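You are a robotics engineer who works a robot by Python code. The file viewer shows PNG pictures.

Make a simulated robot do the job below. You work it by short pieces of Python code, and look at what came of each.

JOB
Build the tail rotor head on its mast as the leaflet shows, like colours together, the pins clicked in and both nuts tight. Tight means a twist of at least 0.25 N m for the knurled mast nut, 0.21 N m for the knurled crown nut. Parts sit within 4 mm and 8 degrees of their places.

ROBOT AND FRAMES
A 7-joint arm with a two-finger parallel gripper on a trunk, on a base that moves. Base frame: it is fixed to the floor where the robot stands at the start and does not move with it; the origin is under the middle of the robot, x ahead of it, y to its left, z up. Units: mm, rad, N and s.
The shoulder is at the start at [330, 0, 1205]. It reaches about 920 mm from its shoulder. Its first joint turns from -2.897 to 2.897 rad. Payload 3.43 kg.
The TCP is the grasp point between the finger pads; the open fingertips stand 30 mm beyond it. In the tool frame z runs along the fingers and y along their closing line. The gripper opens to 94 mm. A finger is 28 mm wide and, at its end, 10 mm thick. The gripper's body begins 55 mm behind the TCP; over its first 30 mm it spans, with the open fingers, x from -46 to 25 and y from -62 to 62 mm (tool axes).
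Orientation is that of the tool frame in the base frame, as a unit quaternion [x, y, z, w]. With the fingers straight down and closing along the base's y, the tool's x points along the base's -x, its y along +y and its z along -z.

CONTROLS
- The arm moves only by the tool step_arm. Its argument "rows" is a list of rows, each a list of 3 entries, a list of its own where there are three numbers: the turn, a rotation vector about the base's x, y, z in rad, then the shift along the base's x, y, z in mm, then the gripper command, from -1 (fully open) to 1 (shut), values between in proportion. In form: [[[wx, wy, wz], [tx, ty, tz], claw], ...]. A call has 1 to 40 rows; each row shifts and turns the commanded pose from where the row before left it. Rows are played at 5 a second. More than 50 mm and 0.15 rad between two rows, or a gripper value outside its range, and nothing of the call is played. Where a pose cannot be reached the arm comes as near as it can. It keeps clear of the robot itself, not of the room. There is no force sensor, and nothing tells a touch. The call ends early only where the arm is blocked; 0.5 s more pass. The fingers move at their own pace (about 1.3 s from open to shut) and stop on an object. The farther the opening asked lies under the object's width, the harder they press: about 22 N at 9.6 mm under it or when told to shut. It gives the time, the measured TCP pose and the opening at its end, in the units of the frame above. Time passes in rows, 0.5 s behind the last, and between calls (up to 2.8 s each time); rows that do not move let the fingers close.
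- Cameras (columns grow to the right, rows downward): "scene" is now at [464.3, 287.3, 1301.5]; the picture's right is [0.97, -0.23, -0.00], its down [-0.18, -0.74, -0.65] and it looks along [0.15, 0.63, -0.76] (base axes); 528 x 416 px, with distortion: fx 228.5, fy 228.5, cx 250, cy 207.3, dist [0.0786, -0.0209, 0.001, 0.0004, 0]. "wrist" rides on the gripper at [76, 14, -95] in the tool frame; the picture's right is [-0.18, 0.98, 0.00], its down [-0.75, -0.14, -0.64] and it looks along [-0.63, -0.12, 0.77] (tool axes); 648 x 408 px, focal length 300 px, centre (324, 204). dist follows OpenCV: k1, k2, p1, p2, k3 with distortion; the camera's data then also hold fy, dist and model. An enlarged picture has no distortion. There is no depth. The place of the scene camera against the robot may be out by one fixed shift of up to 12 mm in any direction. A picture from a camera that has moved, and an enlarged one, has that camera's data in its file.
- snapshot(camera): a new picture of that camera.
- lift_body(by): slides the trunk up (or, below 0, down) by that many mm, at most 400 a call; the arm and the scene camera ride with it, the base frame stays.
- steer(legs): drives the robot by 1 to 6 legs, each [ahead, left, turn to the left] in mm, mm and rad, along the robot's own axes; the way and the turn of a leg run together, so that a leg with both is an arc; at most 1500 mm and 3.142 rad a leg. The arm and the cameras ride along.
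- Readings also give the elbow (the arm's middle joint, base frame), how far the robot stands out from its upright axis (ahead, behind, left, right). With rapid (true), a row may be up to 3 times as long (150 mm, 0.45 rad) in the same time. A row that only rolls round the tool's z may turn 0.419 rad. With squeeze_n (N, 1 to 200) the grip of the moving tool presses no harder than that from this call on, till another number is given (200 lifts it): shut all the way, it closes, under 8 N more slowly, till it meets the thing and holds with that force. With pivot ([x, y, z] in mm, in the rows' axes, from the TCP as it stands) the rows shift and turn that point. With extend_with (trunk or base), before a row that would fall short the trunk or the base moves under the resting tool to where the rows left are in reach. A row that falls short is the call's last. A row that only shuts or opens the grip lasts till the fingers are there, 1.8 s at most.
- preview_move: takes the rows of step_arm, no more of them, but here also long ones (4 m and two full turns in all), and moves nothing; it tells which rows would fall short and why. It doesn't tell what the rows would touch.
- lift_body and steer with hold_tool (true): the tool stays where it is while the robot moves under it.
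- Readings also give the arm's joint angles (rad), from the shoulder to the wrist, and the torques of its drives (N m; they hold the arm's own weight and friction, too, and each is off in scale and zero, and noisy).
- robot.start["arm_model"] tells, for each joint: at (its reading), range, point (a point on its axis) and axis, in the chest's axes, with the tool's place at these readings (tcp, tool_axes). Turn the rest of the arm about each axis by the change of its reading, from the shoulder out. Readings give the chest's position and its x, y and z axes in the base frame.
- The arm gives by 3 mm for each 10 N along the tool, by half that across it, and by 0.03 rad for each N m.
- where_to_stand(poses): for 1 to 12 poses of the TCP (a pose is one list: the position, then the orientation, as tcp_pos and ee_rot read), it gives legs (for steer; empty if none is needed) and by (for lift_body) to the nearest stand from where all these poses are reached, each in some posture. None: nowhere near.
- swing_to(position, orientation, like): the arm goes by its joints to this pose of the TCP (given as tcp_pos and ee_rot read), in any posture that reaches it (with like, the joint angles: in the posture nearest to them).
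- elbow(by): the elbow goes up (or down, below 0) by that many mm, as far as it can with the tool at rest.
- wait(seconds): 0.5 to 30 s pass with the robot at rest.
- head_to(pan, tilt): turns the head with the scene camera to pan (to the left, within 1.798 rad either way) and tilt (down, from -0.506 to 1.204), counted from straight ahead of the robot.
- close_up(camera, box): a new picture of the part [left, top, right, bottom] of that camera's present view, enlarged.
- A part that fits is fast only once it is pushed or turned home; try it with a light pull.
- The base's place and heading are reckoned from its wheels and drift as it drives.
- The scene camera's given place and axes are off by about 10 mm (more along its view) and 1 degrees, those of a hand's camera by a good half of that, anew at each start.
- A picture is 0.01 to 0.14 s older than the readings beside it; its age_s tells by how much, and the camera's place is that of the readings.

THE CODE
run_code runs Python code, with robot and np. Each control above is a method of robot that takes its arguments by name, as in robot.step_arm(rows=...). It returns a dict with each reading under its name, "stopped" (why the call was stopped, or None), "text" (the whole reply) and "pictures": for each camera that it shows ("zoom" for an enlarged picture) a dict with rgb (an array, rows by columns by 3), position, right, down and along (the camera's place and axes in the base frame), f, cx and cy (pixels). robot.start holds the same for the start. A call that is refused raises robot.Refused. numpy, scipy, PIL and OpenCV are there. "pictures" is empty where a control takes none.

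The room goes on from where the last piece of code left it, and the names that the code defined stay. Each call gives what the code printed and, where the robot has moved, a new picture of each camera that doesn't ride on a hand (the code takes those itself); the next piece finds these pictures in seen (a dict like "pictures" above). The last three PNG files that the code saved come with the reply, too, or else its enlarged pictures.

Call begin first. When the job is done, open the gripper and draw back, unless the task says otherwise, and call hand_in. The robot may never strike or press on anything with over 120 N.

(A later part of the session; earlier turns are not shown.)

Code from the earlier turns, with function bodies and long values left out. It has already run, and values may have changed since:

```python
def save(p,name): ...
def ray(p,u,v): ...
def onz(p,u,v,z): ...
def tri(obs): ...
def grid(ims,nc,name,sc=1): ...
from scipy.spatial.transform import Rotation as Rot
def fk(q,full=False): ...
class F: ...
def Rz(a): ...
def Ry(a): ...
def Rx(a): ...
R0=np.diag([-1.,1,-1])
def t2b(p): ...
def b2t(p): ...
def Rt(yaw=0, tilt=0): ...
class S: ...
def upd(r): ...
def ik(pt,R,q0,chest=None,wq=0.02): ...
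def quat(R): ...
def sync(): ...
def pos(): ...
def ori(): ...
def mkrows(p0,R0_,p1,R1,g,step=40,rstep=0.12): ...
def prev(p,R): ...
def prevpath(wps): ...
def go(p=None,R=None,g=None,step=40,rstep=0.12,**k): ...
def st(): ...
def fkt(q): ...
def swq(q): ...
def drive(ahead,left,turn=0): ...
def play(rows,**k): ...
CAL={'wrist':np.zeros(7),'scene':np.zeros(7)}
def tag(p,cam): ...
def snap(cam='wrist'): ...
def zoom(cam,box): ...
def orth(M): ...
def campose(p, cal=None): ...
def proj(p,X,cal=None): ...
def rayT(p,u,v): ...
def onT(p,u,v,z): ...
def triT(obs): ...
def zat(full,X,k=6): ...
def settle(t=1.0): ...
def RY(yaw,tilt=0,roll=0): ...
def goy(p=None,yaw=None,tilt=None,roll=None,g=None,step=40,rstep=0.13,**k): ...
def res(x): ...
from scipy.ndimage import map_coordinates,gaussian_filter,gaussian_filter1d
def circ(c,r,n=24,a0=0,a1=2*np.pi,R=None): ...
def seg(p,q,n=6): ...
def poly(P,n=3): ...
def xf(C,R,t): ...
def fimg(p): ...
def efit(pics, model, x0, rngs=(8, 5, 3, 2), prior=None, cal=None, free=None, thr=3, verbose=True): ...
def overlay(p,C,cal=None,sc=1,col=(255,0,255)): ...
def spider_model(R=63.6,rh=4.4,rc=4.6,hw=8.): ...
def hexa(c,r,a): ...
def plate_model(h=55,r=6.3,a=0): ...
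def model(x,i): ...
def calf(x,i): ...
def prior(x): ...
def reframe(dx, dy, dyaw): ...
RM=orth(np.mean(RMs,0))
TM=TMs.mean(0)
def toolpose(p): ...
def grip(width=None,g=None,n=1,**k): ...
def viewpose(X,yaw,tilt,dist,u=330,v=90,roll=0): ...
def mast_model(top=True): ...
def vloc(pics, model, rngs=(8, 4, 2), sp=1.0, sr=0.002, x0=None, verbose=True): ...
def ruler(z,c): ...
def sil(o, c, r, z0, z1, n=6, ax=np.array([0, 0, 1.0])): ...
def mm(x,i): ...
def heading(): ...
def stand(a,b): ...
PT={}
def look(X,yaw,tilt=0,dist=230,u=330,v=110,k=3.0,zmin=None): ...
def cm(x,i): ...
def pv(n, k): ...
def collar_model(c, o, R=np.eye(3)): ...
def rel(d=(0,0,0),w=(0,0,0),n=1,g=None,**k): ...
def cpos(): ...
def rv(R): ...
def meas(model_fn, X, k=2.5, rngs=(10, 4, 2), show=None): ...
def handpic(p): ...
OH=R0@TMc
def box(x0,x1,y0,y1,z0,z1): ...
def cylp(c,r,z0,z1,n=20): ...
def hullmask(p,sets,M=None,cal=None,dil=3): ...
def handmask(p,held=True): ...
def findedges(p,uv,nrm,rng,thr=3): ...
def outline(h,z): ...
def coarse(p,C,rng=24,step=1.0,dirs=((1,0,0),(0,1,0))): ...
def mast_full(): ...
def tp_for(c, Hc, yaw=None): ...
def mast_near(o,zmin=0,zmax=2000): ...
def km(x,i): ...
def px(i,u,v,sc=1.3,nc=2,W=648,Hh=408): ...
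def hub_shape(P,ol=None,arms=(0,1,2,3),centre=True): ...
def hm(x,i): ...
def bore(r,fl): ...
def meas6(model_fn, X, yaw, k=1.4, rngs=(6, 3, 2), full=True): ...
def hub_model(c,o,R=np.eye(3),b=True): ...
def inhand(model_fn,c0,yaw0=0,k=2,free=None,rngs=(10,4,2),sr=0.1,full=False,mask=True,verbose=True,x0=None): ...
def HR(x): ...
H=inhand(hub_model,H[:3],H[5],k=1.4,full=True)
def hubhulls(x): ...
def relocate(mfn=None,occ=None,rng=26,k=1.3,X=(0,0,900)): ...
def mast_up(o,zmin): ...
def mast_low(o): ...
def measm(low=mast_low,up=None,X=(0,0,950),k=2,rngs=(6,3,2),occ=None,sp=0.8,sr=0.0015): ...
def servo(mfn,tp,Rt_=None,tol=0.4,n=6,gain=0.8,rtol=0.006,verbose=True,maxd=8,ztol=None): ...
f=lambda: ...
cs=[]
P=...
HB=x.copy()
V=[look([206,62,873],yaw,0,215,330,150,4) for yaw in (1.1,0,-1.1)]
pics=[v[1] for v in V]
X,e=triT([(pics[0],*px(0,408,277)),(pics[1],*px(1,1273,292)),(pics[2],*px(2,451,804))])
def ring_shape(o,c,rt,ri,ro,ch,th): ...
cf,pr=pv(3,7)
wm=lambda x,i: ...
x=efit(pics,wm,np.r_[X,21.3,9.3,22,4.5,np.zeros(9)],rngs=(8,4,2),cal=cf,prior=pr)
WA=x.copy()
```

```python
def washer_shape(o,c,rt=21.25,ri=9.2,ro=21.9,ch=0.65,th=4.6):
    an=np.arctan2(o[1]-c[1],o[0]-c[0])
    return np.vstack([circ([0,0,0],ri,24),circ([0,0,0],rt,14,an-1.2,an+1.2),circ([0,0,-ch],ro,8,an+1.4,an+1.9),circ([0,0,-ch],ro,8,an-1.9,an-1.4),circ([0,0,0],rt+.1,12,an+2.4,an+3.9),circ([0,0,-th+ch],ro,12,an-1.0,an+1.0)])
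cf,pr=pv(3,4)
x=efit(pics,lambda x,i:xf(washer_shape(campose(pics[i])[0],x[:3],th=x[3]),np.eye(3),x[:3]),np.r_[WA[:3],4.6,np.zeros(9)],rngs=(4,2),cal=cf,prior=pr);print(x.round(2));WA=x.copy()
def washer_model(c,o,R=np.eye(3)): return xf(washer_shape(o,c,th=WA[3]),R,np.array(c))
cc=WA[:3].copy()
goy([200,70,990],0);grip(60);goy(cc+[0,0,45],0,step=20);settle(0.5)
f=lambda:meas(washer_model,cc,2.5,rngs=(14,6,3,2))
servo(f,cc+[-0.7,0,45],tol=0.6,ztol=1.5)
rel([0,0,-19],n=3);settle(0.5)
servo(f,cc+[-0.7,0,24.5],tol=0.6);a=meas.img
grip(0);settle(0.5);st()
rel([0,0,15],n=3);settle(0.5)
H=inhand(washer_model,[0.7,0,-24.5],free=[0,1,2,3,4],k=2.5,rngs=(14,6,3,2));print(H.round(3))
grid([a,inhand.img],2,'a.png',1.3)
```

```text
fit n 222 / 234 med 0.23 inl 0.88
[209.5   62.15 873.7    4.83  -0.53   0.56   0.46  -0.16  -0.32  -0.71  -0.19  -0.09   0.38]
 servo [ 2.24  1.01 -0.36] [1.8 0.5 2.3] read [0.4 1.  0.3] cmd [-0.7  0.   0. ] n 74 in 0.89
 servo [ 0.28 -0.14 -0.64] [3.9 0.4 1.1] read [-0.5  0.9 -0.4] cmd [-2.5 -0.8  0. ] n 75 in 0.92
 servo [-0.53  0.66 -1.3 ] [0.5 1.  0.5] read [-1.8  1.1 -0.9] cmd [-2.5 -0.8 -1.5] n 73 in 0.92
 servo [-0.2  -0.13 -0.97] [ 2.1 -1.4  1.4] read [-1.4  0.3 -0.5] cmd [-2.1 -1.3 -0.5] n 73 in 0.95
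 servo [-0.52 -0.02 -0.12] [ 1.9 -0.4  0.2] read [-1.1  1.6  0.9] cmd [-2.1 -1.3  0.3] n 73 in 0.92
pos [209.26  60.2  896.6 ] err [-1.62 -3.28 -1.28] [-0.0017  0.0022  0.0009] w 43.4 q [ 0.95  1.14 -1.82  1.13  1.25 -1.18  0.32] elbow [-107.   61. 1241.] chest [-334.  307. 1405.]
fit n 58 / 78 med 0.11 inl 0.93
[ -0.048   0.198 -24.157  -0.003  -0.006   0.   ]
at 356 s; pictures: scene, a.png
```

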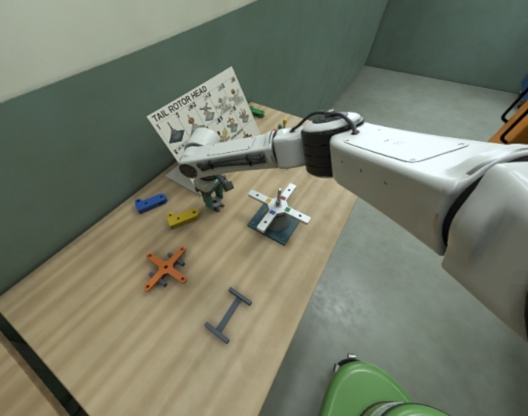

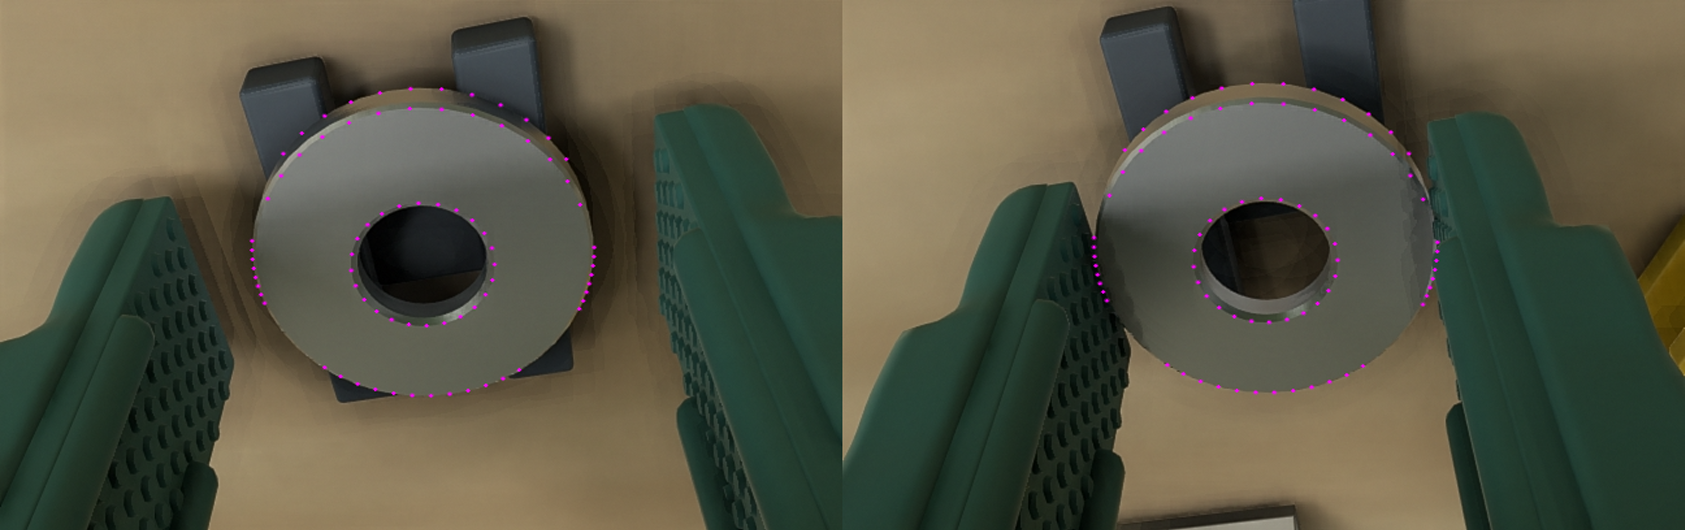

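```python
S.held=[cylp(H[:3],22.5,-5,0)]
def hub_low(o): return hub_model(HB[:3],None,HR(HB),False)
goy([190,62,1090],0,step=30);goy(tp_for([0,0,1040],H,0.785)+[0,0,20],0.785);rel([0,0,-20],n=2);settle(0.5)
servo(lambda:measm(hub_low,X=[0,0,960],k=1.5,rngs=(10,4,2)),tp_for([0,0,1040],H),tol=0.6,ztol=3);a=measm.img
rel([0,0,-56],n=8);settle(0.5)
f=lambda:measm(hub_low,up=lambda o:mast_up(o,986),X=[0,0,975],k=1.8,rngs=(14,7,3,2))
servo(f,tp_for([0,0,983],H),tol=0.35,ztol=3)
grid([a,measm.img],2,'a.png',1.3)
```

```text
servo [ 0.75  3.25 -3.83] [-2.4 -2.6  2.7] read [-1.3  3.6 -2.2] cmd [0. 0. 0.] n 126 in 1.0
 servo [ 0.12  0.53 -0.45] [-2.  -1.7  3.5] read [-0.8  0.1  0.7] cmd [-0.6 -2.6  3.1] n 119 in 1.0
 servo [ 0.16  0.25 -0.01] [-1.9 -2.   3.4] read [-0.4  0.   1. ] cmd [-0.6 -2.6  2.1] n 143 in 0.85
at 364 s; pictures: scene, a.png
```

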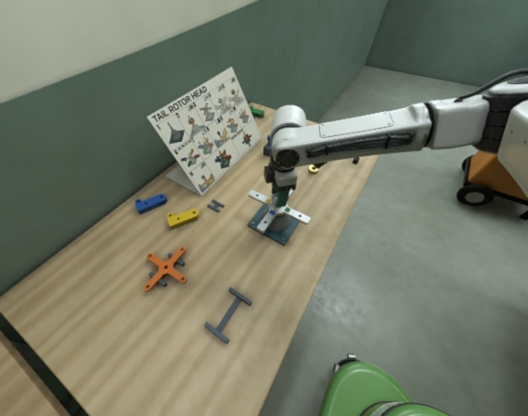

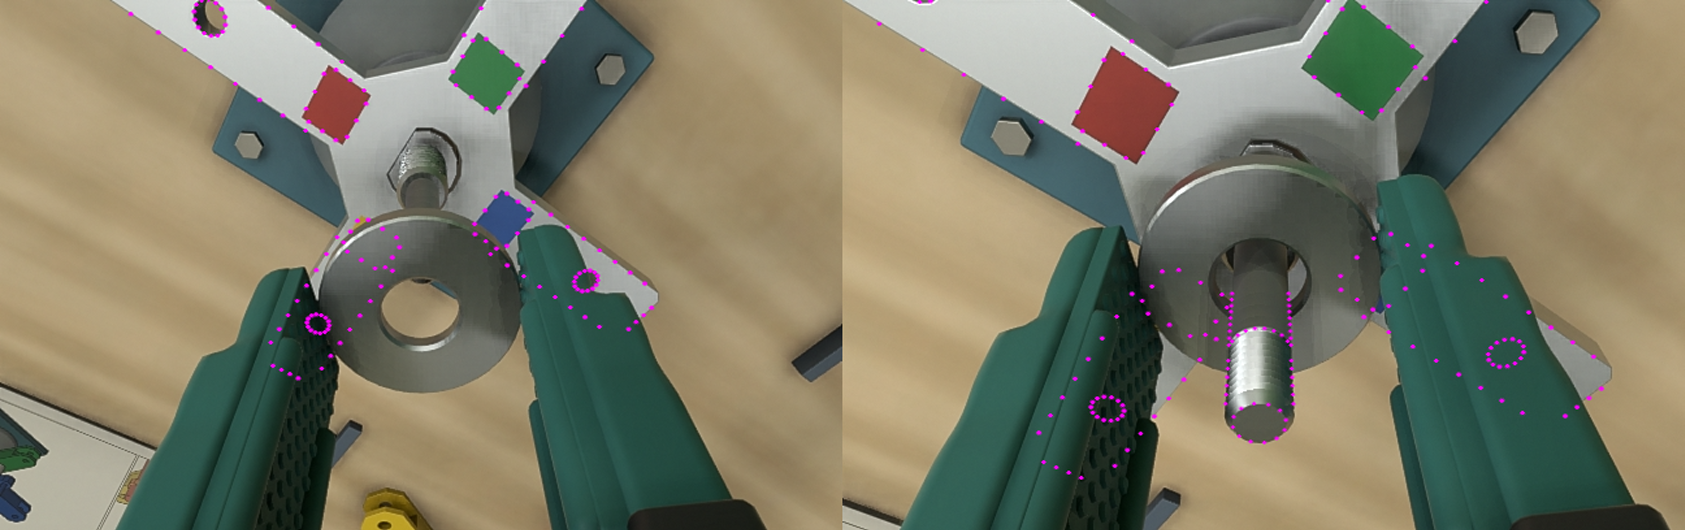

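```python
def rep(f,H):
    P,R=f();t=tp_for([0,0,0],H);print((P-t).round(2),'read',(pos()-t).round(1),'cmd',(cpos()-t).round(1),'w',S.w,S.tau.round(2));return P-t
zt=983
for dz in (-8,-6,-7,-6):
    rel([0,0,dz],n=3);zt+=dz
    f=lambda:measm(hub_low,up=lambda o:mast_up(o,zt+3),X=[0,0,965],k=1.8,rngs=(14,7,3,2))
    c=rep(f,H);h=inhand(washer_model,H[:3],free=[0,1,2,3,4],k=2.5,rngs=(8,3,2),verbose=False);print('  hand',h.round(3))
    if abs(h[2]-H[2])>0.5 or c[2]-zt>2.5: break
grid([measm.img,inhand.img],2,'a.png',1.3)
```

```text
[  0.18  -0.4  974.06] read [  1.   -1.  971.8] cmd [  0.6   2.6 972.9] w 43.4 [ 0.44 19.59  8.39  1.06 -1.16  0.08  0.  ]
  hand [ -0.023   0.188 -24.116  -0.003  -0.007   0.   ]
[ -0.61  -0.67 968.53] read [  0.4  -1.4 968.3] cmd [  0.6   2.6 966.9] w 43.4 [-0.23 19.25  8.43  0.62 -1.11  0.03 -0.05]
  hand [ -0.02    0.19  -24.159  -0.001  -0.005   0.   ]
[ -0.73   0.26 962.59] read [  0.4  -0.1 960.9] cmd [  0.6   2.6 959.9] w 43.4 [ 0.93 18.89  7.52  1.02 -0.84 -0.06  0.03]
  hand [ -0.048   0.188 -24.105  -0.005  -0.005   0.   ]
[ -0.58   0.11 955.01] read [  1.4   0.6 954.6] cmd [  0.6   2.6 953.9] w 43.4 [-0.2  19.58  8.43  0.76 -1.14  0.01 -0.02]
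  hand [ -0.121   0.219 -23.998  -0.004  -0.      0.   ]
at 368 s; pictures: scene, a.png
```

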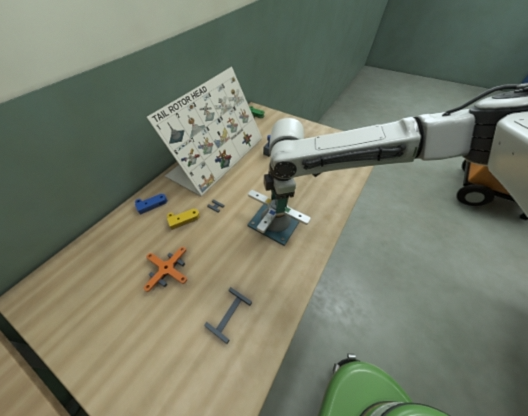

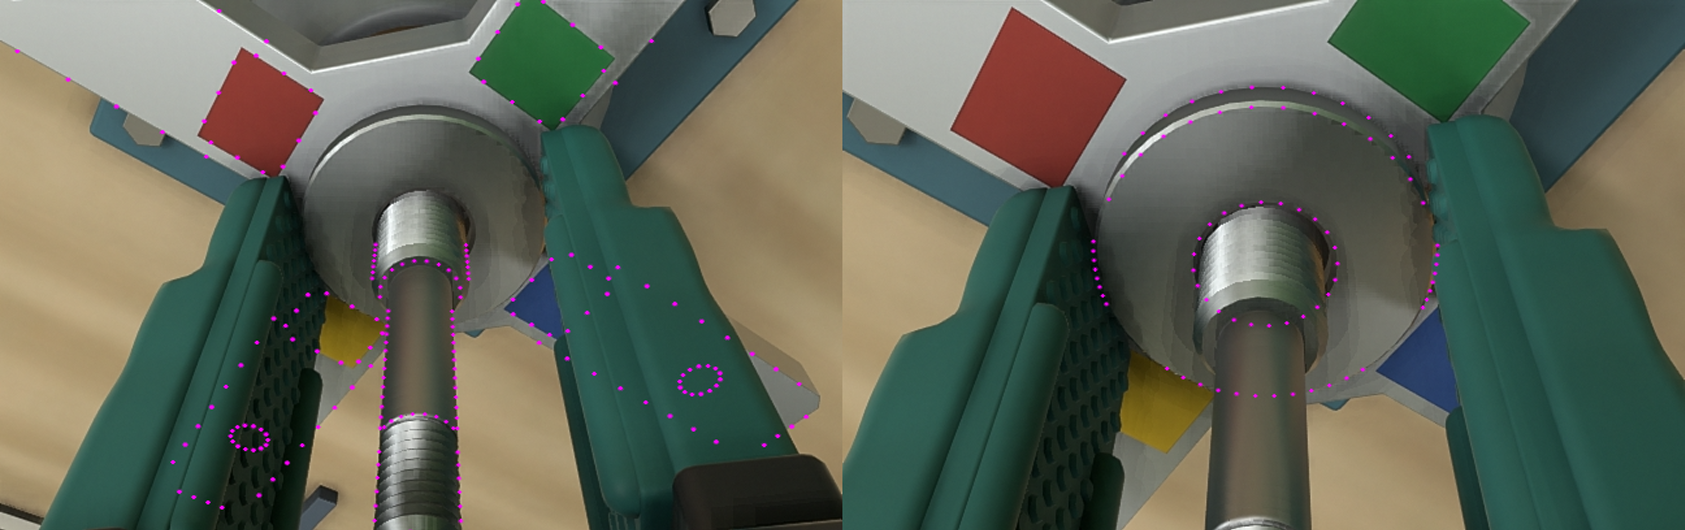

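```python
rel([0,0,-0.8]);grip(50);grip(60);S.held=[]
rel([0,0,25],n=3);settle(0.5)
P,R=measm(hub_low,up=lambda o:mast_up(o,956),X=[0,0,960],k=2,rngs=(14,7,3,2),occ=[cylp([0,0,948],22.5,0,5)])
z=measm.z;z['mask']=hullmask(z,[cylp([0,0,950],8,0,25),cylp([0,0,950],5,0,70)],cal=measm.c);o=campose(z)[0]
x=efit([z],lambda x,i:washer_model(x,o),[0,0,952.7],cal=lambda x,i:measm.c);print(x.round(2))
a=overlay(z,washer_model(x,o),measm.c)
rel([0,0,110],n=4);goy([40,40,1130],0)
stand(-335,0)
robot.head_to(pan=-0.9,tilt=1.0)
V=[look(PT['mnut']+[5,-10,0],yaw,0,215,330,150,4) for yaw in (1.3,0,-1.2)];st()
grid([v[1]['rgb'] for v in V]+[a],2,'a.png',1.3)
```

```text
fit n 47 / 78 med 0.21 inl 0.85
[ -0.8    0.04 953.11]
chest [-338.    8. 1402.] tcp [  33. -268. 1131.]
pos [ -16.5  -256.16  979.8 ] err [-1.75 -0.37  1.09] [ 0.0043 -0.0012 -0.0052] w 60.1 q [ 1.76  0.92 -1.83  2.08  0.89 -1.68  1.57] elbow [-358. -284. 1174.] chest [-338.    8. 1403.]
at 389 s; pictures: scene, a.png
```

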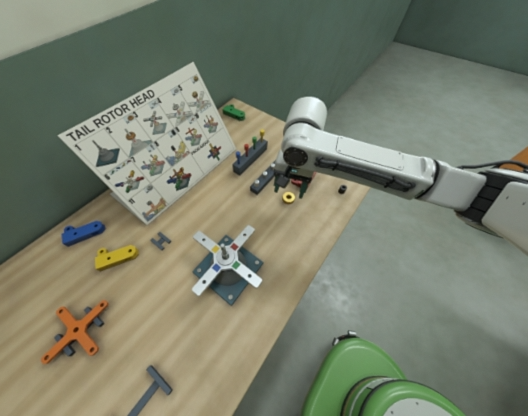

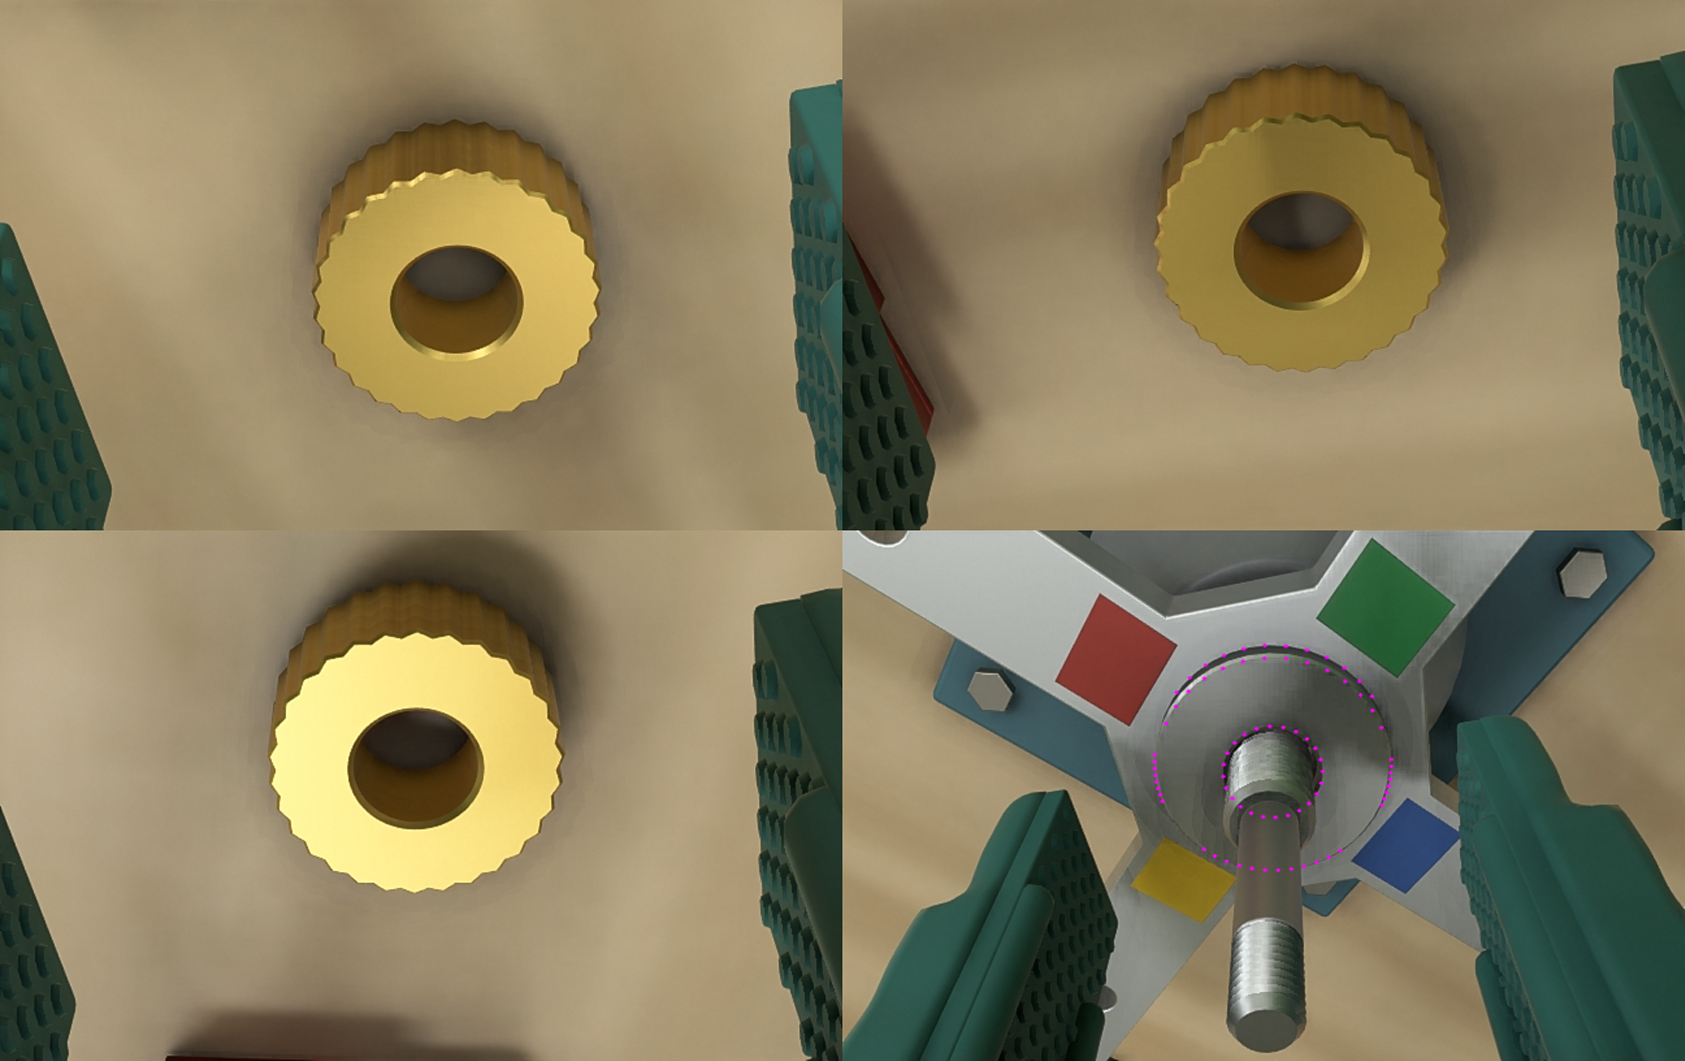

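```python
pics=[v[1] for v in V]
X,e=triT([(pics[0],*px(0,457,303)),(pics[1],*px(1,1302,250)),(pics[2],*px(2,416,768))]);print(X,e)
cf,pr=pv(3,4)
x=efit(pics,lambda x,i:circ(x[:3],x[3],30),np.r_[X,9.2,np.zeros(9)],rngs=(6,3,2),cal=cf,prior=pr);print(x.round(2))
def polar(p,c,rs,n=720,cal=None,R=np.eye(3)):
    a=np.arange(n)*2*np.pi/n;P=np.stack([np.outer(rs,np.cos(a)),np.outer(rs,np.sin(a)),np.zeros((len(rs),n))],-1).reshape(-1,3)@R.T+c
    uv=proj(p,P,cal);I=fimg(p)
    return np.stack([map_coordinates(I[:,:,k],[uv[:,1],uv[:,0]],order=1).reshape(len(rs),n) for k in range(3)],-1)
rs=np.arange(16,23,0.05);pol=polar(pics[2],x[:3],rs,cal=cf(x,2));g=-np.gradient(pol.mean(-1),axis=0);rr=rs[g.argmax(0)]
ft=np.fft.rfft(rr-rr.mean());N=np.abs(ft[10:]).argmax()+10;print('teeth',N,rr.mean(),rr.min(),rr.max(),-np.angle(ft[N])/N)
def knurl(N,r0,r1,a0,a1,z=0,ph=0,n=2):
    C=[]
    for k in range(2*N):
        t0=ph+k*np.pi/N;t1=t0+np.pi/N;ra,rb=(r1,r0) if k%2==0 else (r0,r1)
        if ((t0+t1)/2-a0)%(2*np.pi)<a1-a0: C.append(seg([ra*np.cos(t0),ra*np.sin(t0),z],[rb*np.cos(t1),rb*np.sin(t1),z],n))
    return np.vstack(C)
ph=-np.angle(ft[N])/N;MN=x.copy()
def nm(x,i):
    o=campose(pics[i])[0];an=np.arctan2(o[1]-MN[1],o[0]-MN[0])
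    return xf(np.vstack([circ([0,0,0],x[3],30),knurl(N,x[4],x[5],an+1.5,an+4.8,-0.3,ph),knurl(N,x[4],x[5],an-1,an+1,-x[6],ph)]),Rz(x[7]),x[:3])
cf,pr=pv(3,8)
x=efit(pics,nm,np.r_[MN[:4],18.9,19.8,15,0,MN[4:]],rngs=(6,3,2),cal=cf,prior=pr);print(x.round(2));MN=x.copy();MNph=ph+x[7]
grid([overlay(pics[i],nm(x,i),cf(x,i)) for i in (0,2)],2,'a.png',1.3)
```

```text
[  -6.33 -288.84  877.23] [0.29, 0.49, 0.31]
fit n 88 / 90 med 0.07 inl 1.0
[  -6.39 -288.99  877.68    9.06    0.14   -0.37   -0.07    0.19    0.35    0.39   -0.25    0.01   -0.32]
teeth 30 18.930625000000042 18.550000000000036 19.350000000000048 0.07898905016501617
fit n 387 / 394 med 0.18 inl 0.95
[  -6.52 -288.99  877.86    9.06   18.71   19.48   15.98    0.      0.24   -0.24   -0.49    0.24    0.1     1.17   -0.37    0.14   -0.69]
at 389 s; pictures: a.png
```

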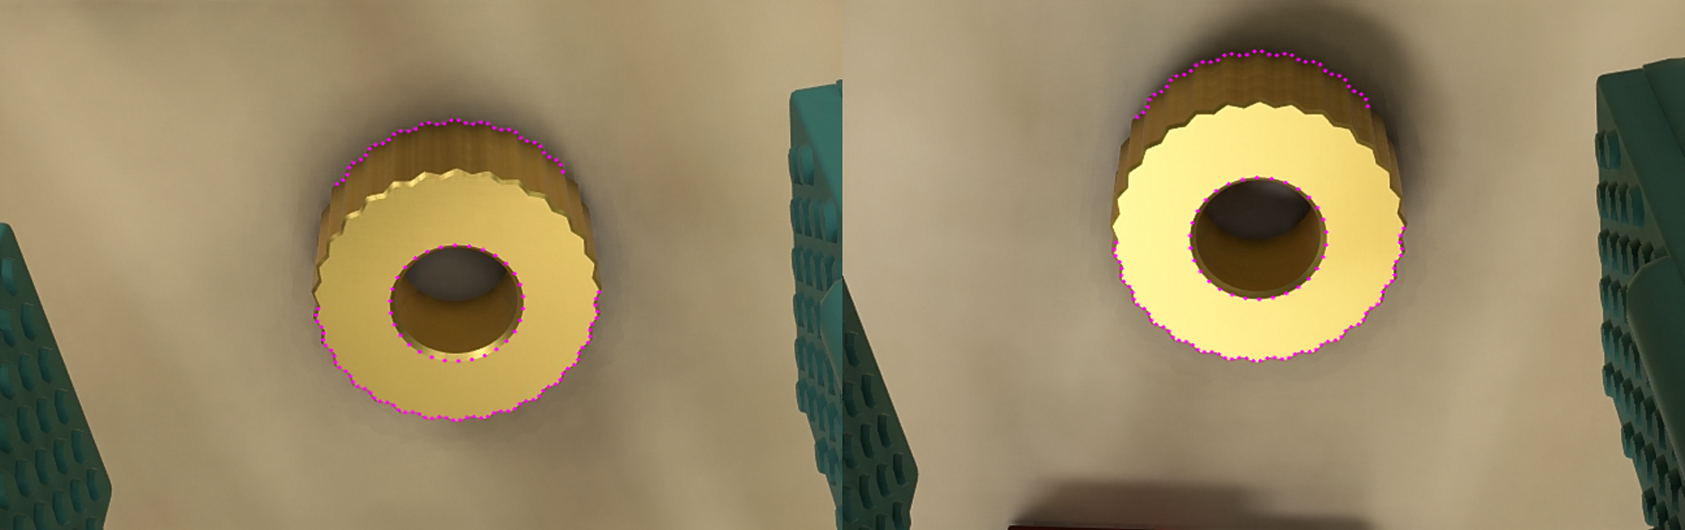

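```python
class Nut:
    def __init__(s,ri,r0,r1,h,N): s.ri,s.r0,s.r1,s.h,s.N=ri,r0,r1,h,N
    def smooth(s,c,o,R=np.eye(3),hole=np.pi):
        an=np.arctan2(o[1]-c[1],o[0]-c[0]);rm=(s.r0+s.r1)/2
        return xf(np.vstack([circ([0,0,0],s.ri,30,an-hole,an+hole),circ([0,0,-0.3],rm,40,an+1.5,an+4.8),circ([0,0,-s.h],rm,30,an-1,an+1)]),R,np.array(c))
    def teeth(s,c,an,ph,R=np.eye(3),hole=np.pi,ph0=0):
        C=np.vstack([knurl(s.N,s.r0,s.r1,an+1.5,an+4.8,-0.3,ph0),knurl(s.N,s.r0,s.r1,an-1,an+1,-s.h,ph0)])
        return xf(np.vstack([xf(C,Rz(ph-ph0),0),circ([0,0,0],s.ri,30,an-hole,an+hole)]),R,np.array(c))
NM=Nut(*MN[3:7],30)
cc=MN[:3].copy()
goy(cpos()+[0,0,30],0.2);goy(cc+[0,0,80],np.pi/2);grip(56);goy(cc+[0,0,42],step=20);settle(0.5)
f=lambda:meas(NM.smooth,cc,2.5,rngs=(14,6,4))
servo(f,cc+[0,-0.3,42],tol=0.6,ztol=1.5)
rel([0,0,-23],n=3);settle(0.5)
servo(f,cc+[0,-0.3,17],tol=0.5);a=meas.img
grip(0);settle(0.5);st()
rel([0,0,15],n=3);settle(0.5)
H=inhand(NM.smooth,[0.3,0,-17],free=[0,1,2,3,4],k=2.5,rngs=(14,6,4));print(H.round(3))
grid([a,inhand.img],2,'a.png',1.3)
```

```text
servo [ 2.45 -0.43 -1.07] [-2.7 -2.8  5.7] read [ 3.2 -1.1  0.5] cmd [ 0.  -0.3  0. ] n 100 in 0.67
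 servo [ 0.2  -0.93  0.28] [-1.7 -0.9  5.7] read [0.9 0.  0.9] cmd [-2.   0.   0.9] n 100 in 0.67
 servo [0.26 0.55 0.58] [-1.6 -1.4  6.7] read [-0.   0.   0.6] cmd [-2.   0.8  0.9] n 100 in 0.67
 servo [-0.   -0.1   0.61] [-1.9 -0.5 -3. ] read [-0.4  1.   0.4] cmd [-2.   0.3  0.9] n 100 in 0.66
 servo [-0.15  0.21 -1.73] [-0.3 -0.3 -0.9] read [-1.2  0.7 -1.2] cmd [-2.   0.3 -1.1] n 98 in 0.53
 servo [-0.27  0.23 -0.37] [-0.1  0.1 -2.1] read [-0.7  0.6  0.4] cmd [-2.   0.3  0.2] n 98 in 0.53
pos [  -5.62 -290.28  894.4 ] err [-1.06 -0.64 -0.22] [ 0.0029  0.0023 -0.0025] w 38.7 q [ 1.54  1.27 -2.2   1.82  1.07 -1.08 -1.08] elbow [-297. -341. 1271.] chest [-339.    7. 1403.]
fit n 86 / 100 med 0.58 inl 0.63
[  0.871   0.291 -16.791  -0.006   0.025   0.   ]
at 406 s; pictures: scene, a.png
```

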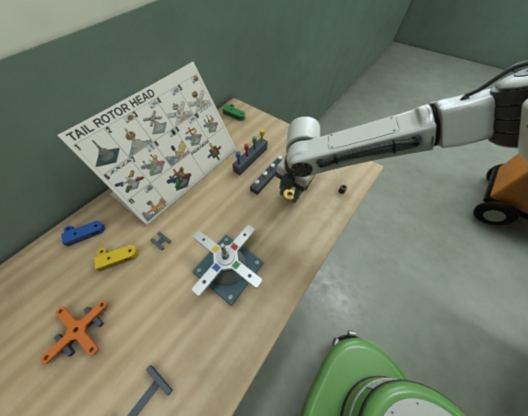

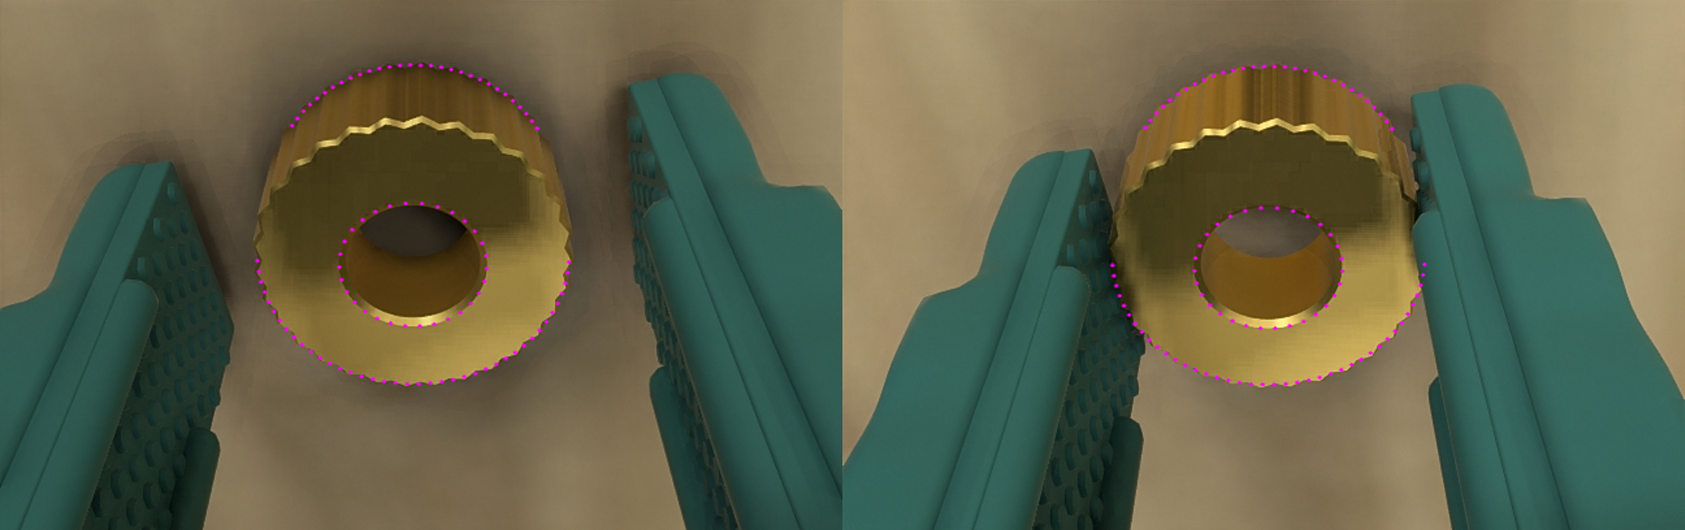

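```python
def edgescore(p,C,cal=None):
    if 'gr' not in p: p['gr']=np.gradient(fimg(p),axis=(0,1))
    gy,gx=p['gr'];uv=proj(p,C[:,:3],cal);t=proj(p,C[:,:3]+0.05*C[:,3:],cal)-uv;t/=np.linalg.norm(t,axis=1)[:,None]
    g=np.mean([np.abs(-t[:,1]*map_coordinates(gx[:,:,k],[uv[:,1],uv[:,0]],order=1)+t[:,0]*map_coordinates(gy[:,:,k],[uv[:,1],uv[:,0]],order=1)) for k in range(3)],0)
    return np.sqrt(g).mean()
def nut_inhand(Nn,c0,hole=np.pi,k=2.5,mast=False):
    w0=snap();w=handpic(w0);z0=zat(w,c0,k);z=handpic(z0);z['mask']=handmask(z0,False)['mask']
    if mast: hullmask(z,[cylp(np.array(c0),5.3,0,70),cylp(np.array(c0),mast,0,3)],z['mask'])
    c0=np.array(c0,float);an=np.arctan2(OH[1],OH[0])
    c=efit([z],lambda x,i:Nn.smooth(x,OH,hole=hole),c0,rngs=(12,6,4),verbose=False,prior=lambda x:(x-c0)/2*0.5)
    phs=np.arange(16)/16*2*np.pi/Nn.N;ph=phs[np.argmax([edgescore(z,Nn.teeth(c,an,p,hole=hole,ph0=p)) for p in phs])]
    m=lambda x,i:Nn.teeth(x[:3],an,x[5],Rot.from_rotvec([x[3],x[4],0]).as_matrix(),hole,ph)
    x=efit([z],m,np.r_[c,0,0,ph],rngs=(4,2),verbose=False,prior=lambda x:x[3:5]/0.02*0.5)
    nut_inhand.img=overlay(z,m(x,0));return x
H=nut_inhand(NM,H[:3]);print(H.round(3),np.median(np.abs(efit.r)));a=nut_inhand.img
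S.held=[cylp(H[:3],20.5,-17,0)]
goy(cpos()+[0,0,100]);goy([20,-260,1130],0.785)
stand(-335,290);robot.head_to(pan=-1.0,tilt=0.9)
goy([0,0,1110],0.785);settle(1)
x=relocate(hub_low,X=[0,0,950]);grid([a,relocate.img],2,'a.png',1.3)
```

```text
[  0.688   0.235 -16.768  -0.004   0.005   0.181] 0.2102271912045251
chest [-334.  278. 1408.] tcp [  21.   10. 1130.]
fit n 78 / 184 med 0.35 inl 0.91
reloc [ 0.439 -2.671 -0.003]
at 416 s; pictures: scene, a.png
```

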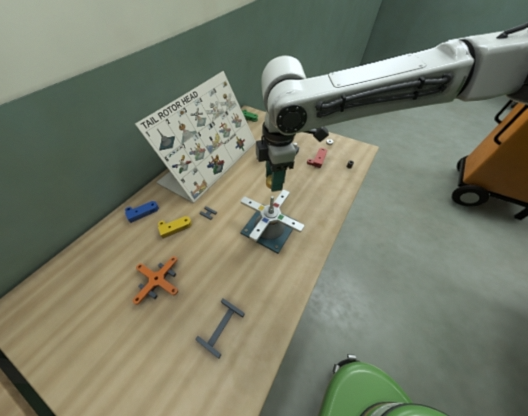

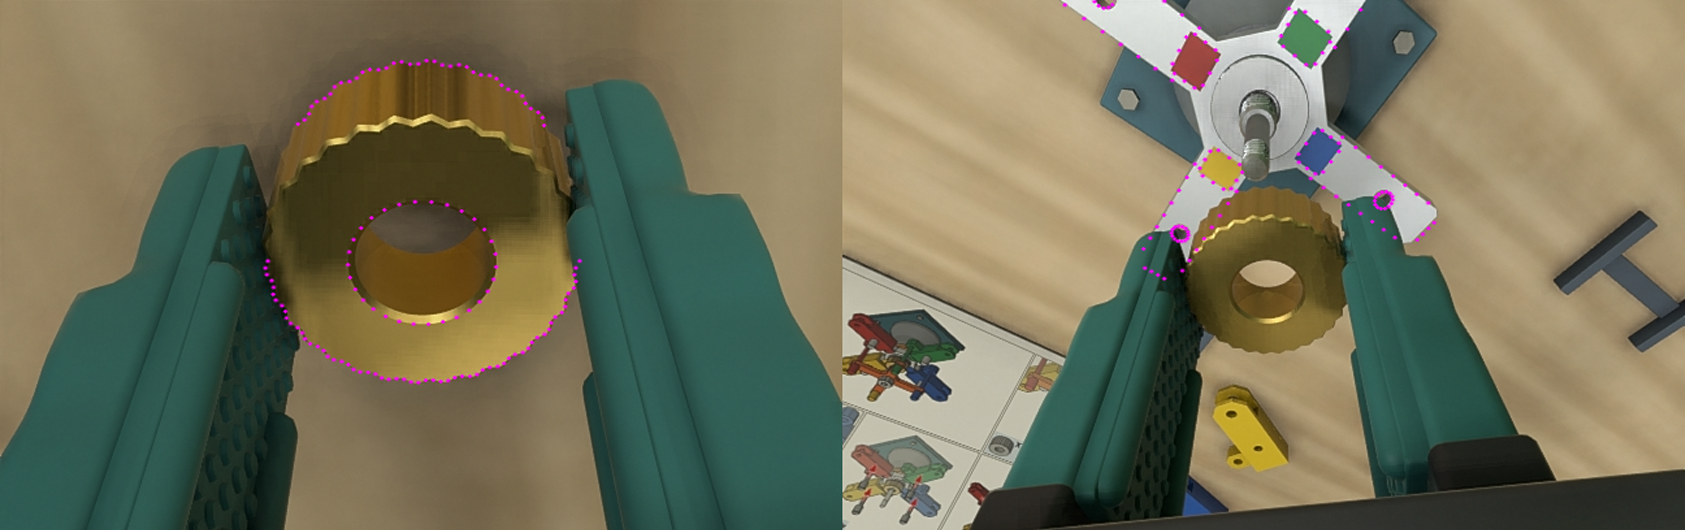

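```python
reframe(*x)
WOCC=[cylp([0,0,948],22.5,0,5),cylp([0,0,950],8,0,23),cylp([0,0,950],5,0,69)]
def turn(dyaw,dz=0,Hc=(0,0,0),rstep=0.25,dxy=(0,0),**k):
    # turn about the vertical through hand point Hc
    n=int(np.ceil(abs(dyaw)/rstep));rows=[];y=S.yaw
    for i in range(n):
        y2=y+dyaw/n;d=(Rz(y)-Rz(y2))@np.r_[Hc[0],Hc[1],0]+np.r_[dxy,dz]/n;y=y2
        ax=S.cRb[:,2]*-1
        rows.append([(ax*dyaw/n).tolist(),(Rz(F.psi)@d).tolist(),float(S.g)])
    ok=play(rows,**k)
    if ok: S.yaw=y
    else:
        e=Rot.from_matrix(ori()@R0).as_euler('ZYX');S.yaw=e[0]+2*np.pi*np.round((S.yaw+dyaw/2-e[0])/(2*np.pi))
    return ok
goy(tp_for([0,0,1050],H,3.1),3.1);settle(0.5)
f=lambda:measm(hub_low,X=[0,0,960],k=1.5,rngs=(10,4,2),occ=WOCC)
servo(f,tp_for([0,0,1050],H),tol=0.5,ztol=1,rtol=0.004)
for i in range(6):
    try: turn(-0.88,0,H,rstep=0.14)
    except robot.Refused as e: print(e);break
    P,R=f();c=P+R@R0@H[:3];print(round(S.yaw,2),c.round(2),(rv(R@RY(S.yaw).T)*1000).round(1),S.q.round(2),S.tau[6],measm.n)
print([l for l in S.r['text'].split('\n') if 'allow' in l])
```

```text
servo [-2.56 -1.79 -3.84] [-1.6 -1.6  3.1] read [-1.  -1.5 -2.6] cmd [ 0.  0. -0.] n 211 in 1.0
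 servo [-0.1  -0.55 -0.42] [-1.7 -1.9  3.6] read [0.8 0.3 0.5] cmd [2.  1.4 3.1] n 214 in 1.0
 servo [ 0.65 -0.36  2.1 ] [-1.4 -2.   3.3] read [2.1 0.4 2.5] cmd [2.  1.9 3.1] n 210 in 1.0
 servo [0.31 0.01 0.33] [-1.7 -1.1  3.5] read [ 1.5 -0.3  1.5] cmd [1.5 2.2 1.4] n 212 in 1.0
2.22 [  -0.86   -1.08 1049.69] [-1.6 -0.3 -3.5] [ 1.6   1.53 -1.99  2.15  1.3  -1.25 -1.62] 0.02 168
1.34 [  -1.4    -1.56 1049.84] [-0.6  1.9 -2.8] [ 1.63  1.43 -1.93  2.14  1.25 -1.36 -0.77] -0.06 193
0.46 [  -1.71   -0.4  1049.63] [ 2.2 -0.9 -2.6] [ 1.66  1.33 -1.86  2.14  1.21 -1.47  0.07] 0.03 194
-0.42 [  -2.15    0.83 1049.04] [ 1.6  0.3 -1.9] [ 1.69  1.21 -1.78  2.14  1.16 -1.6   0.9 ] 0.0 145
-1.3 [  -1.69    1.39 1049.9 ] [ 3.  -2.2  3.2] [ 1.7   1.08 -1.7   2.13  1.09 -1.73  1.72] -0.07 208
-2.18 [  -1.21    1.05 1048.66] [ 5.2 -2.4 -1.7] [ 1.7   1.05 -1.69  2.13  1.07 -1.75  2.6 ] 0.04 92
["joints allow a turn about the tool's z of: [0.524, -5.76]"]
at 436 s; pictures: scene, 780_zoom.png, 783_zoom.png, 786_zoom.png
```

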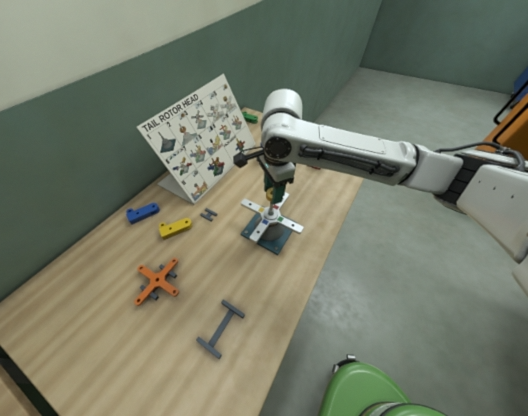

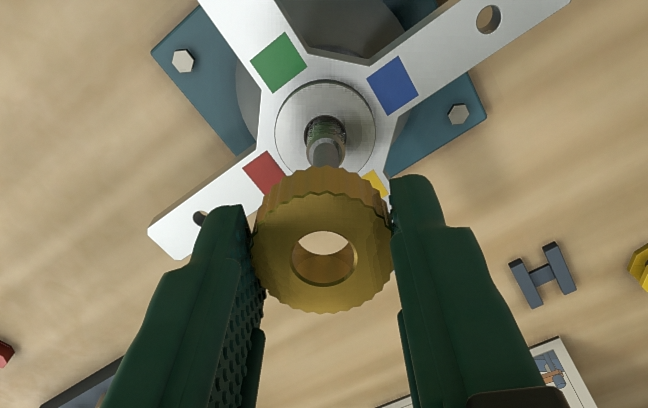

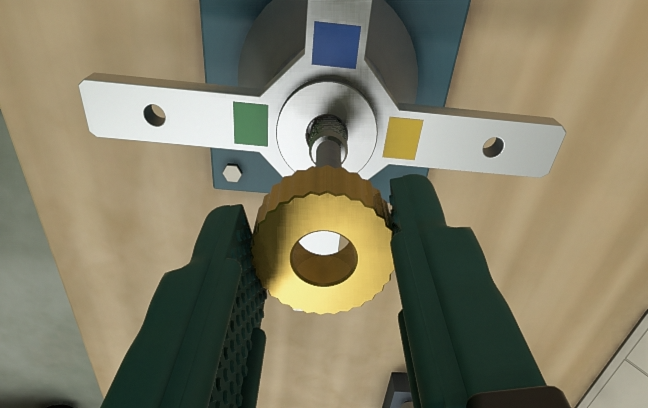

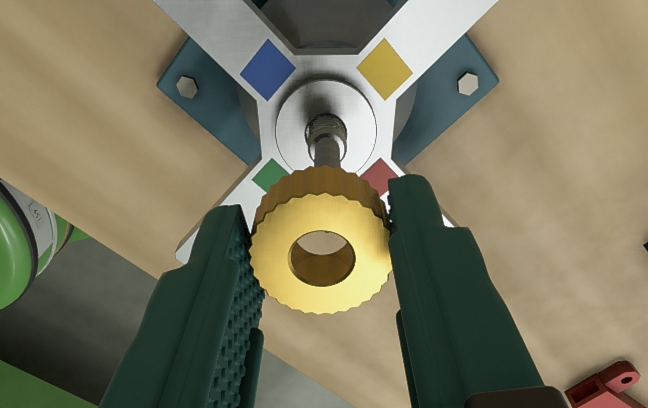

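```python
dh=np.array([-0.85,-0.15,0.9])
CAL['wrist'][:3]+=RM.T@R0@dh;TMc=TM+RM@CAL['wrist'][:3];OH=R0@TMc;print(CAL['wrist'],OH)
H=nut_inhand(NM,H[:3]+dh);print(H.round(3));S.held=[cylp(H[:3],20.5,-17,0)]
turn(3.25-S.yaw,0,H,rstep=0.3);settle(0.5)
servo(f,tp_for([0,0,1042],H),tol=0.5,ztol=2,rtol=0.004,maxd=12)
rel([0,0,-50],n=8);settle(0.5)
f=lambda:measm(hub_low,up=lambda o:mast_up(o,995),X=[0,0,985],k=1.7,rngs=(14,7,3,2),occ=WOCC)
servo(f,tp_for([0,0,992],H),tol=0.3,ztol=2,rtol=0.004);st()
grid([measm.img],1,'a.png',1.3)
```

```text
[ 0.88774963 -0.312346   14.87902827 -0.00242781 -0.00837158 -0.00364624  0.00129484] [-66.62707841  13.25490117  83.59844119]
[ -0.072   0.081 -16.06    0.001  -0.001   0.184]
 servo [ 0.72 -0.87 -5.28] [1.7 0.2 4. ] read [ 0.6 -1.2 -4.6] cmd [ 1.2  1.4 -7.3] n 212 in 1.0
 servo [ 0.87 -0.84 -3.01] [ 2.  -0.8  4.7] read [ 2.8 -1.1 -2.3] cmd [ 0.6  2.1 -3.1] n 213 in 1.0
 servo [ 0.62  0.88 -0.97] [-3.3  5.5 -3.9] read [ 0.8 -0.1  1.3] cmd [-0.1  2.8 -0.7] n 215 in 1.0
 servo [-0.46  0.24 -1.3 ] [ 2.  -0.3 -4. ] read [-0.8  0.9 -0.7] cmd [-0.5  2.1 -0.7] n 216 in 1.0
 servo [-0.86  0.29 -0.37] [ 1.9 -2.9 -3.9] read [-0.9  0.4 -0.8] cmd [-0.5  2.1 -0.7] n 222 in 0.92
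 servo [ 0.43  0.11 -0.78] [ 2.  -1.4 -3.9] read [ 0.9 -0.9  0.6] cmd [ 0.1  1.9 -0.7] n 231 in 0.92
 servo [ 0.42  0.07 -0.78] [ 2.  -1.2 -4. ] read [ 0.9 -0.9  0.6] cmd [-0.2  1.9 -0.7] n 228 in 0.93
 servo [ 0.42  0.09 -0.78] [ 2.  -1.3 -4. ] read [ 0.9 -0.9  0.6] cmd [-0.5  1.9 -0.7] n 230 in 0.92
 servo [-0.59 -0.35 -1.02] [ 2.  -1.7  4.6] read [-1.4 -0.6 -0.5] cmd [-0.9  1.9 -0.7] n 231 in 0.91
 servo [-0.69 -0.3  -0.28] [ 1.7 -1.4  5. ] read [ 0.9 -0.  -0.2] cmd [-0.4  2.1  0.1] n 225 in 0.91
pos [  -0.95    0.12 1008.3 ] err [-1.28  2.2   0.37] [-0.0041 -0.0012 -0.0063] w 38.7 q [ 1.5   1.57 -2.19  2.07  1.24 -1.04 -2.59] elbow [-279.  -90. 1391.] chest [-335.  280. 1412.]
at 451 s; pictures: scene, a.png
```

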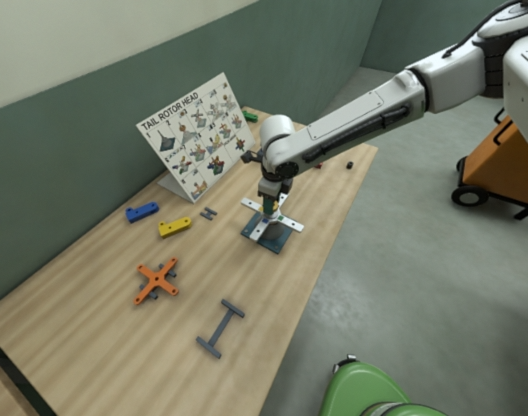

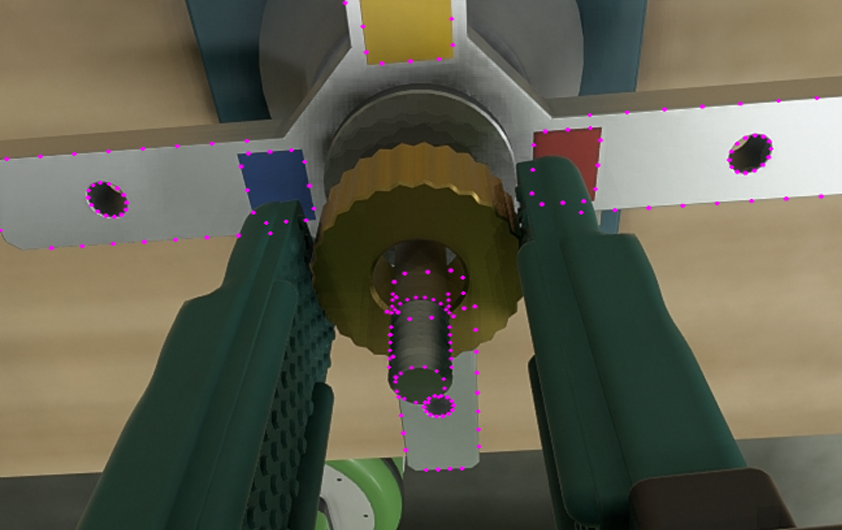

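```python
S.zt=992
f=lambda:measm(hub_low,up=lambda o:mast_up(o,S.zt+3),X=[0,0,S.zt-10],k=1.7,rngs=(14,7,3,2),occ=WOCC)
rel([-0.4,-0.2,0])
for i in range(5):
    rel([0,0,-2],n=2);c=rep(f,H);S.zt=c[2]
h=nut_inhand(NM,H[:3],hole=2.0,mast=5.3);print(h.round(3))
grid([measm.img,nut_inhand.img],2,'a.png',1.3)
```

```text
[  0.22  -0.44 990.04] read [ -0.2  -0.7 989.9] cmd [  0.   -2.3 989.9] w 38.7 [-0.2  20.76  7.72 -0.05 -1.11  0.08  0.  ]
[  0.18   0.31 988.42] read [  0.4  -0.2 988.5] cmd [  0.   -2.3 987.9] w 38.7 [-0.4  19.92  7.47 -0.11 -1.13  0.13  0.01]
[  0.42   0.21 987.33] read [ -0.6   0.9 987.1] cmd [  0.   -2.3 985.9] w 38.7 [-0.09 20.3   7.72 -0.42 -1.1   0.08 -0.01]
[  0.1    0.18 984.5 ] read [ -1.9   0.5 984.2] cmd [  0.   -2.3 983.9] w 38.7 [ 0.19 20.55  7.41  0.02 -1.02 -0.1   0.  ]
[  0.17   0.11 982.37] read [  0.9  -0.9 982.6] cmd [  0.   -2.3 981.9] w 38.7 [-0.22 20.65  7.88 -0.14 -1.11  0.1  -0.04]
[ -0.146   0.14  -15.742  -0.001   0.019   0.194]
at 455 s; pictures: scene, a.png
```

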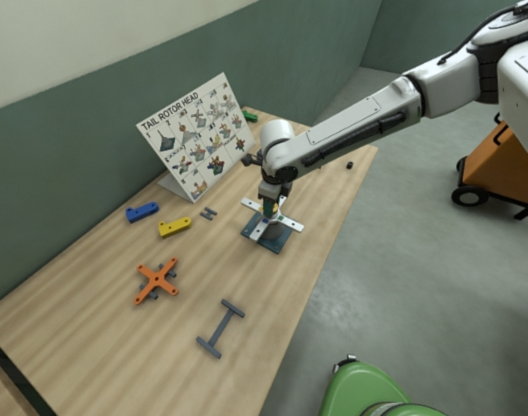

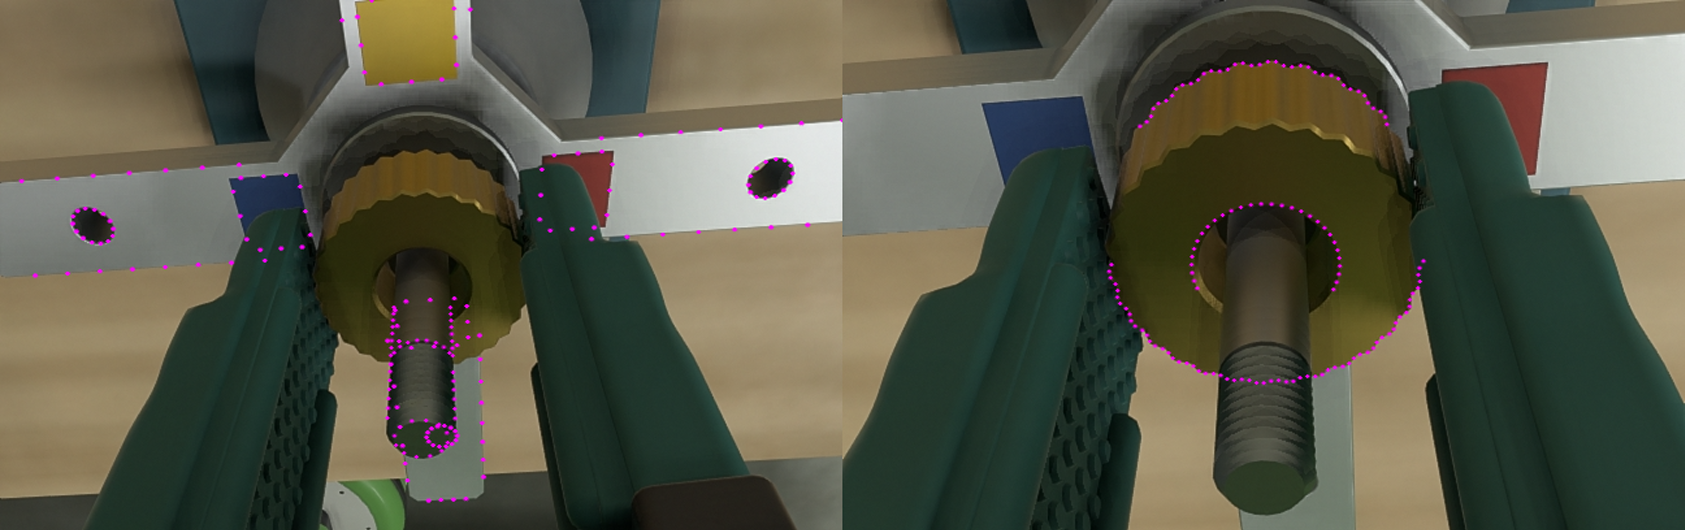

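```python
for i in range(6):
    rel([0,0,-1.5],n=2);c=rep(f,H);S.zt=c[2]
    if c[2]-(cpos()-tp_for([0,0,0],H))[2]>2.3: break
h=nut_inhand(NM,H[:3],hole=2.0,mast=5.3);print(h.round(3))
grid([measm.img,nut_inhand.img],2,'a.png',1.3)
```

```text
[  0.73  -0.15 980.8 ] read [  0.7  -1.  981.1] cmd [  0.   -2.3 980.4] w 38.7 [ 0.42 20.26  7.17  0.01 -1.1   0.    0.08]
[  0.52   0.39 979.38] read [ -0.1   0.1 978.5] cmd [  0.   -2.3 978.9] w 38.7 [-0.72 20.53  7.87 -0.12 -0.92  0.09  0.  ]
[  0.27  -0.06 977.93] read [  0.6  -0.  977.4] cmd [  0.   -2.3 977.4] w 38.7 [ 0.89 19.83  7.15  0.5  -0.49 -0.31  0.08]
[  0.27  -0.02 977.86] read [  0.6  -0.  977.4] cmd [  0.   -2.3 975.9] w 38.3 [-0.74 19.27  6.57 -0.66 -0.8   0.15 -0.06]
[  0.28  -0.03 977.87] read [  0.6  -0.  977.4] cmd [  0.   -2.3 974.4] w 38.3 [-0.55 18.27  6.22 -0.66 -0.86  0.24 -0.09]
[ -0.828   0.164 -16.073  -0.002  -0.      0.015]
at 458 s; pictures: scene, a.png
```

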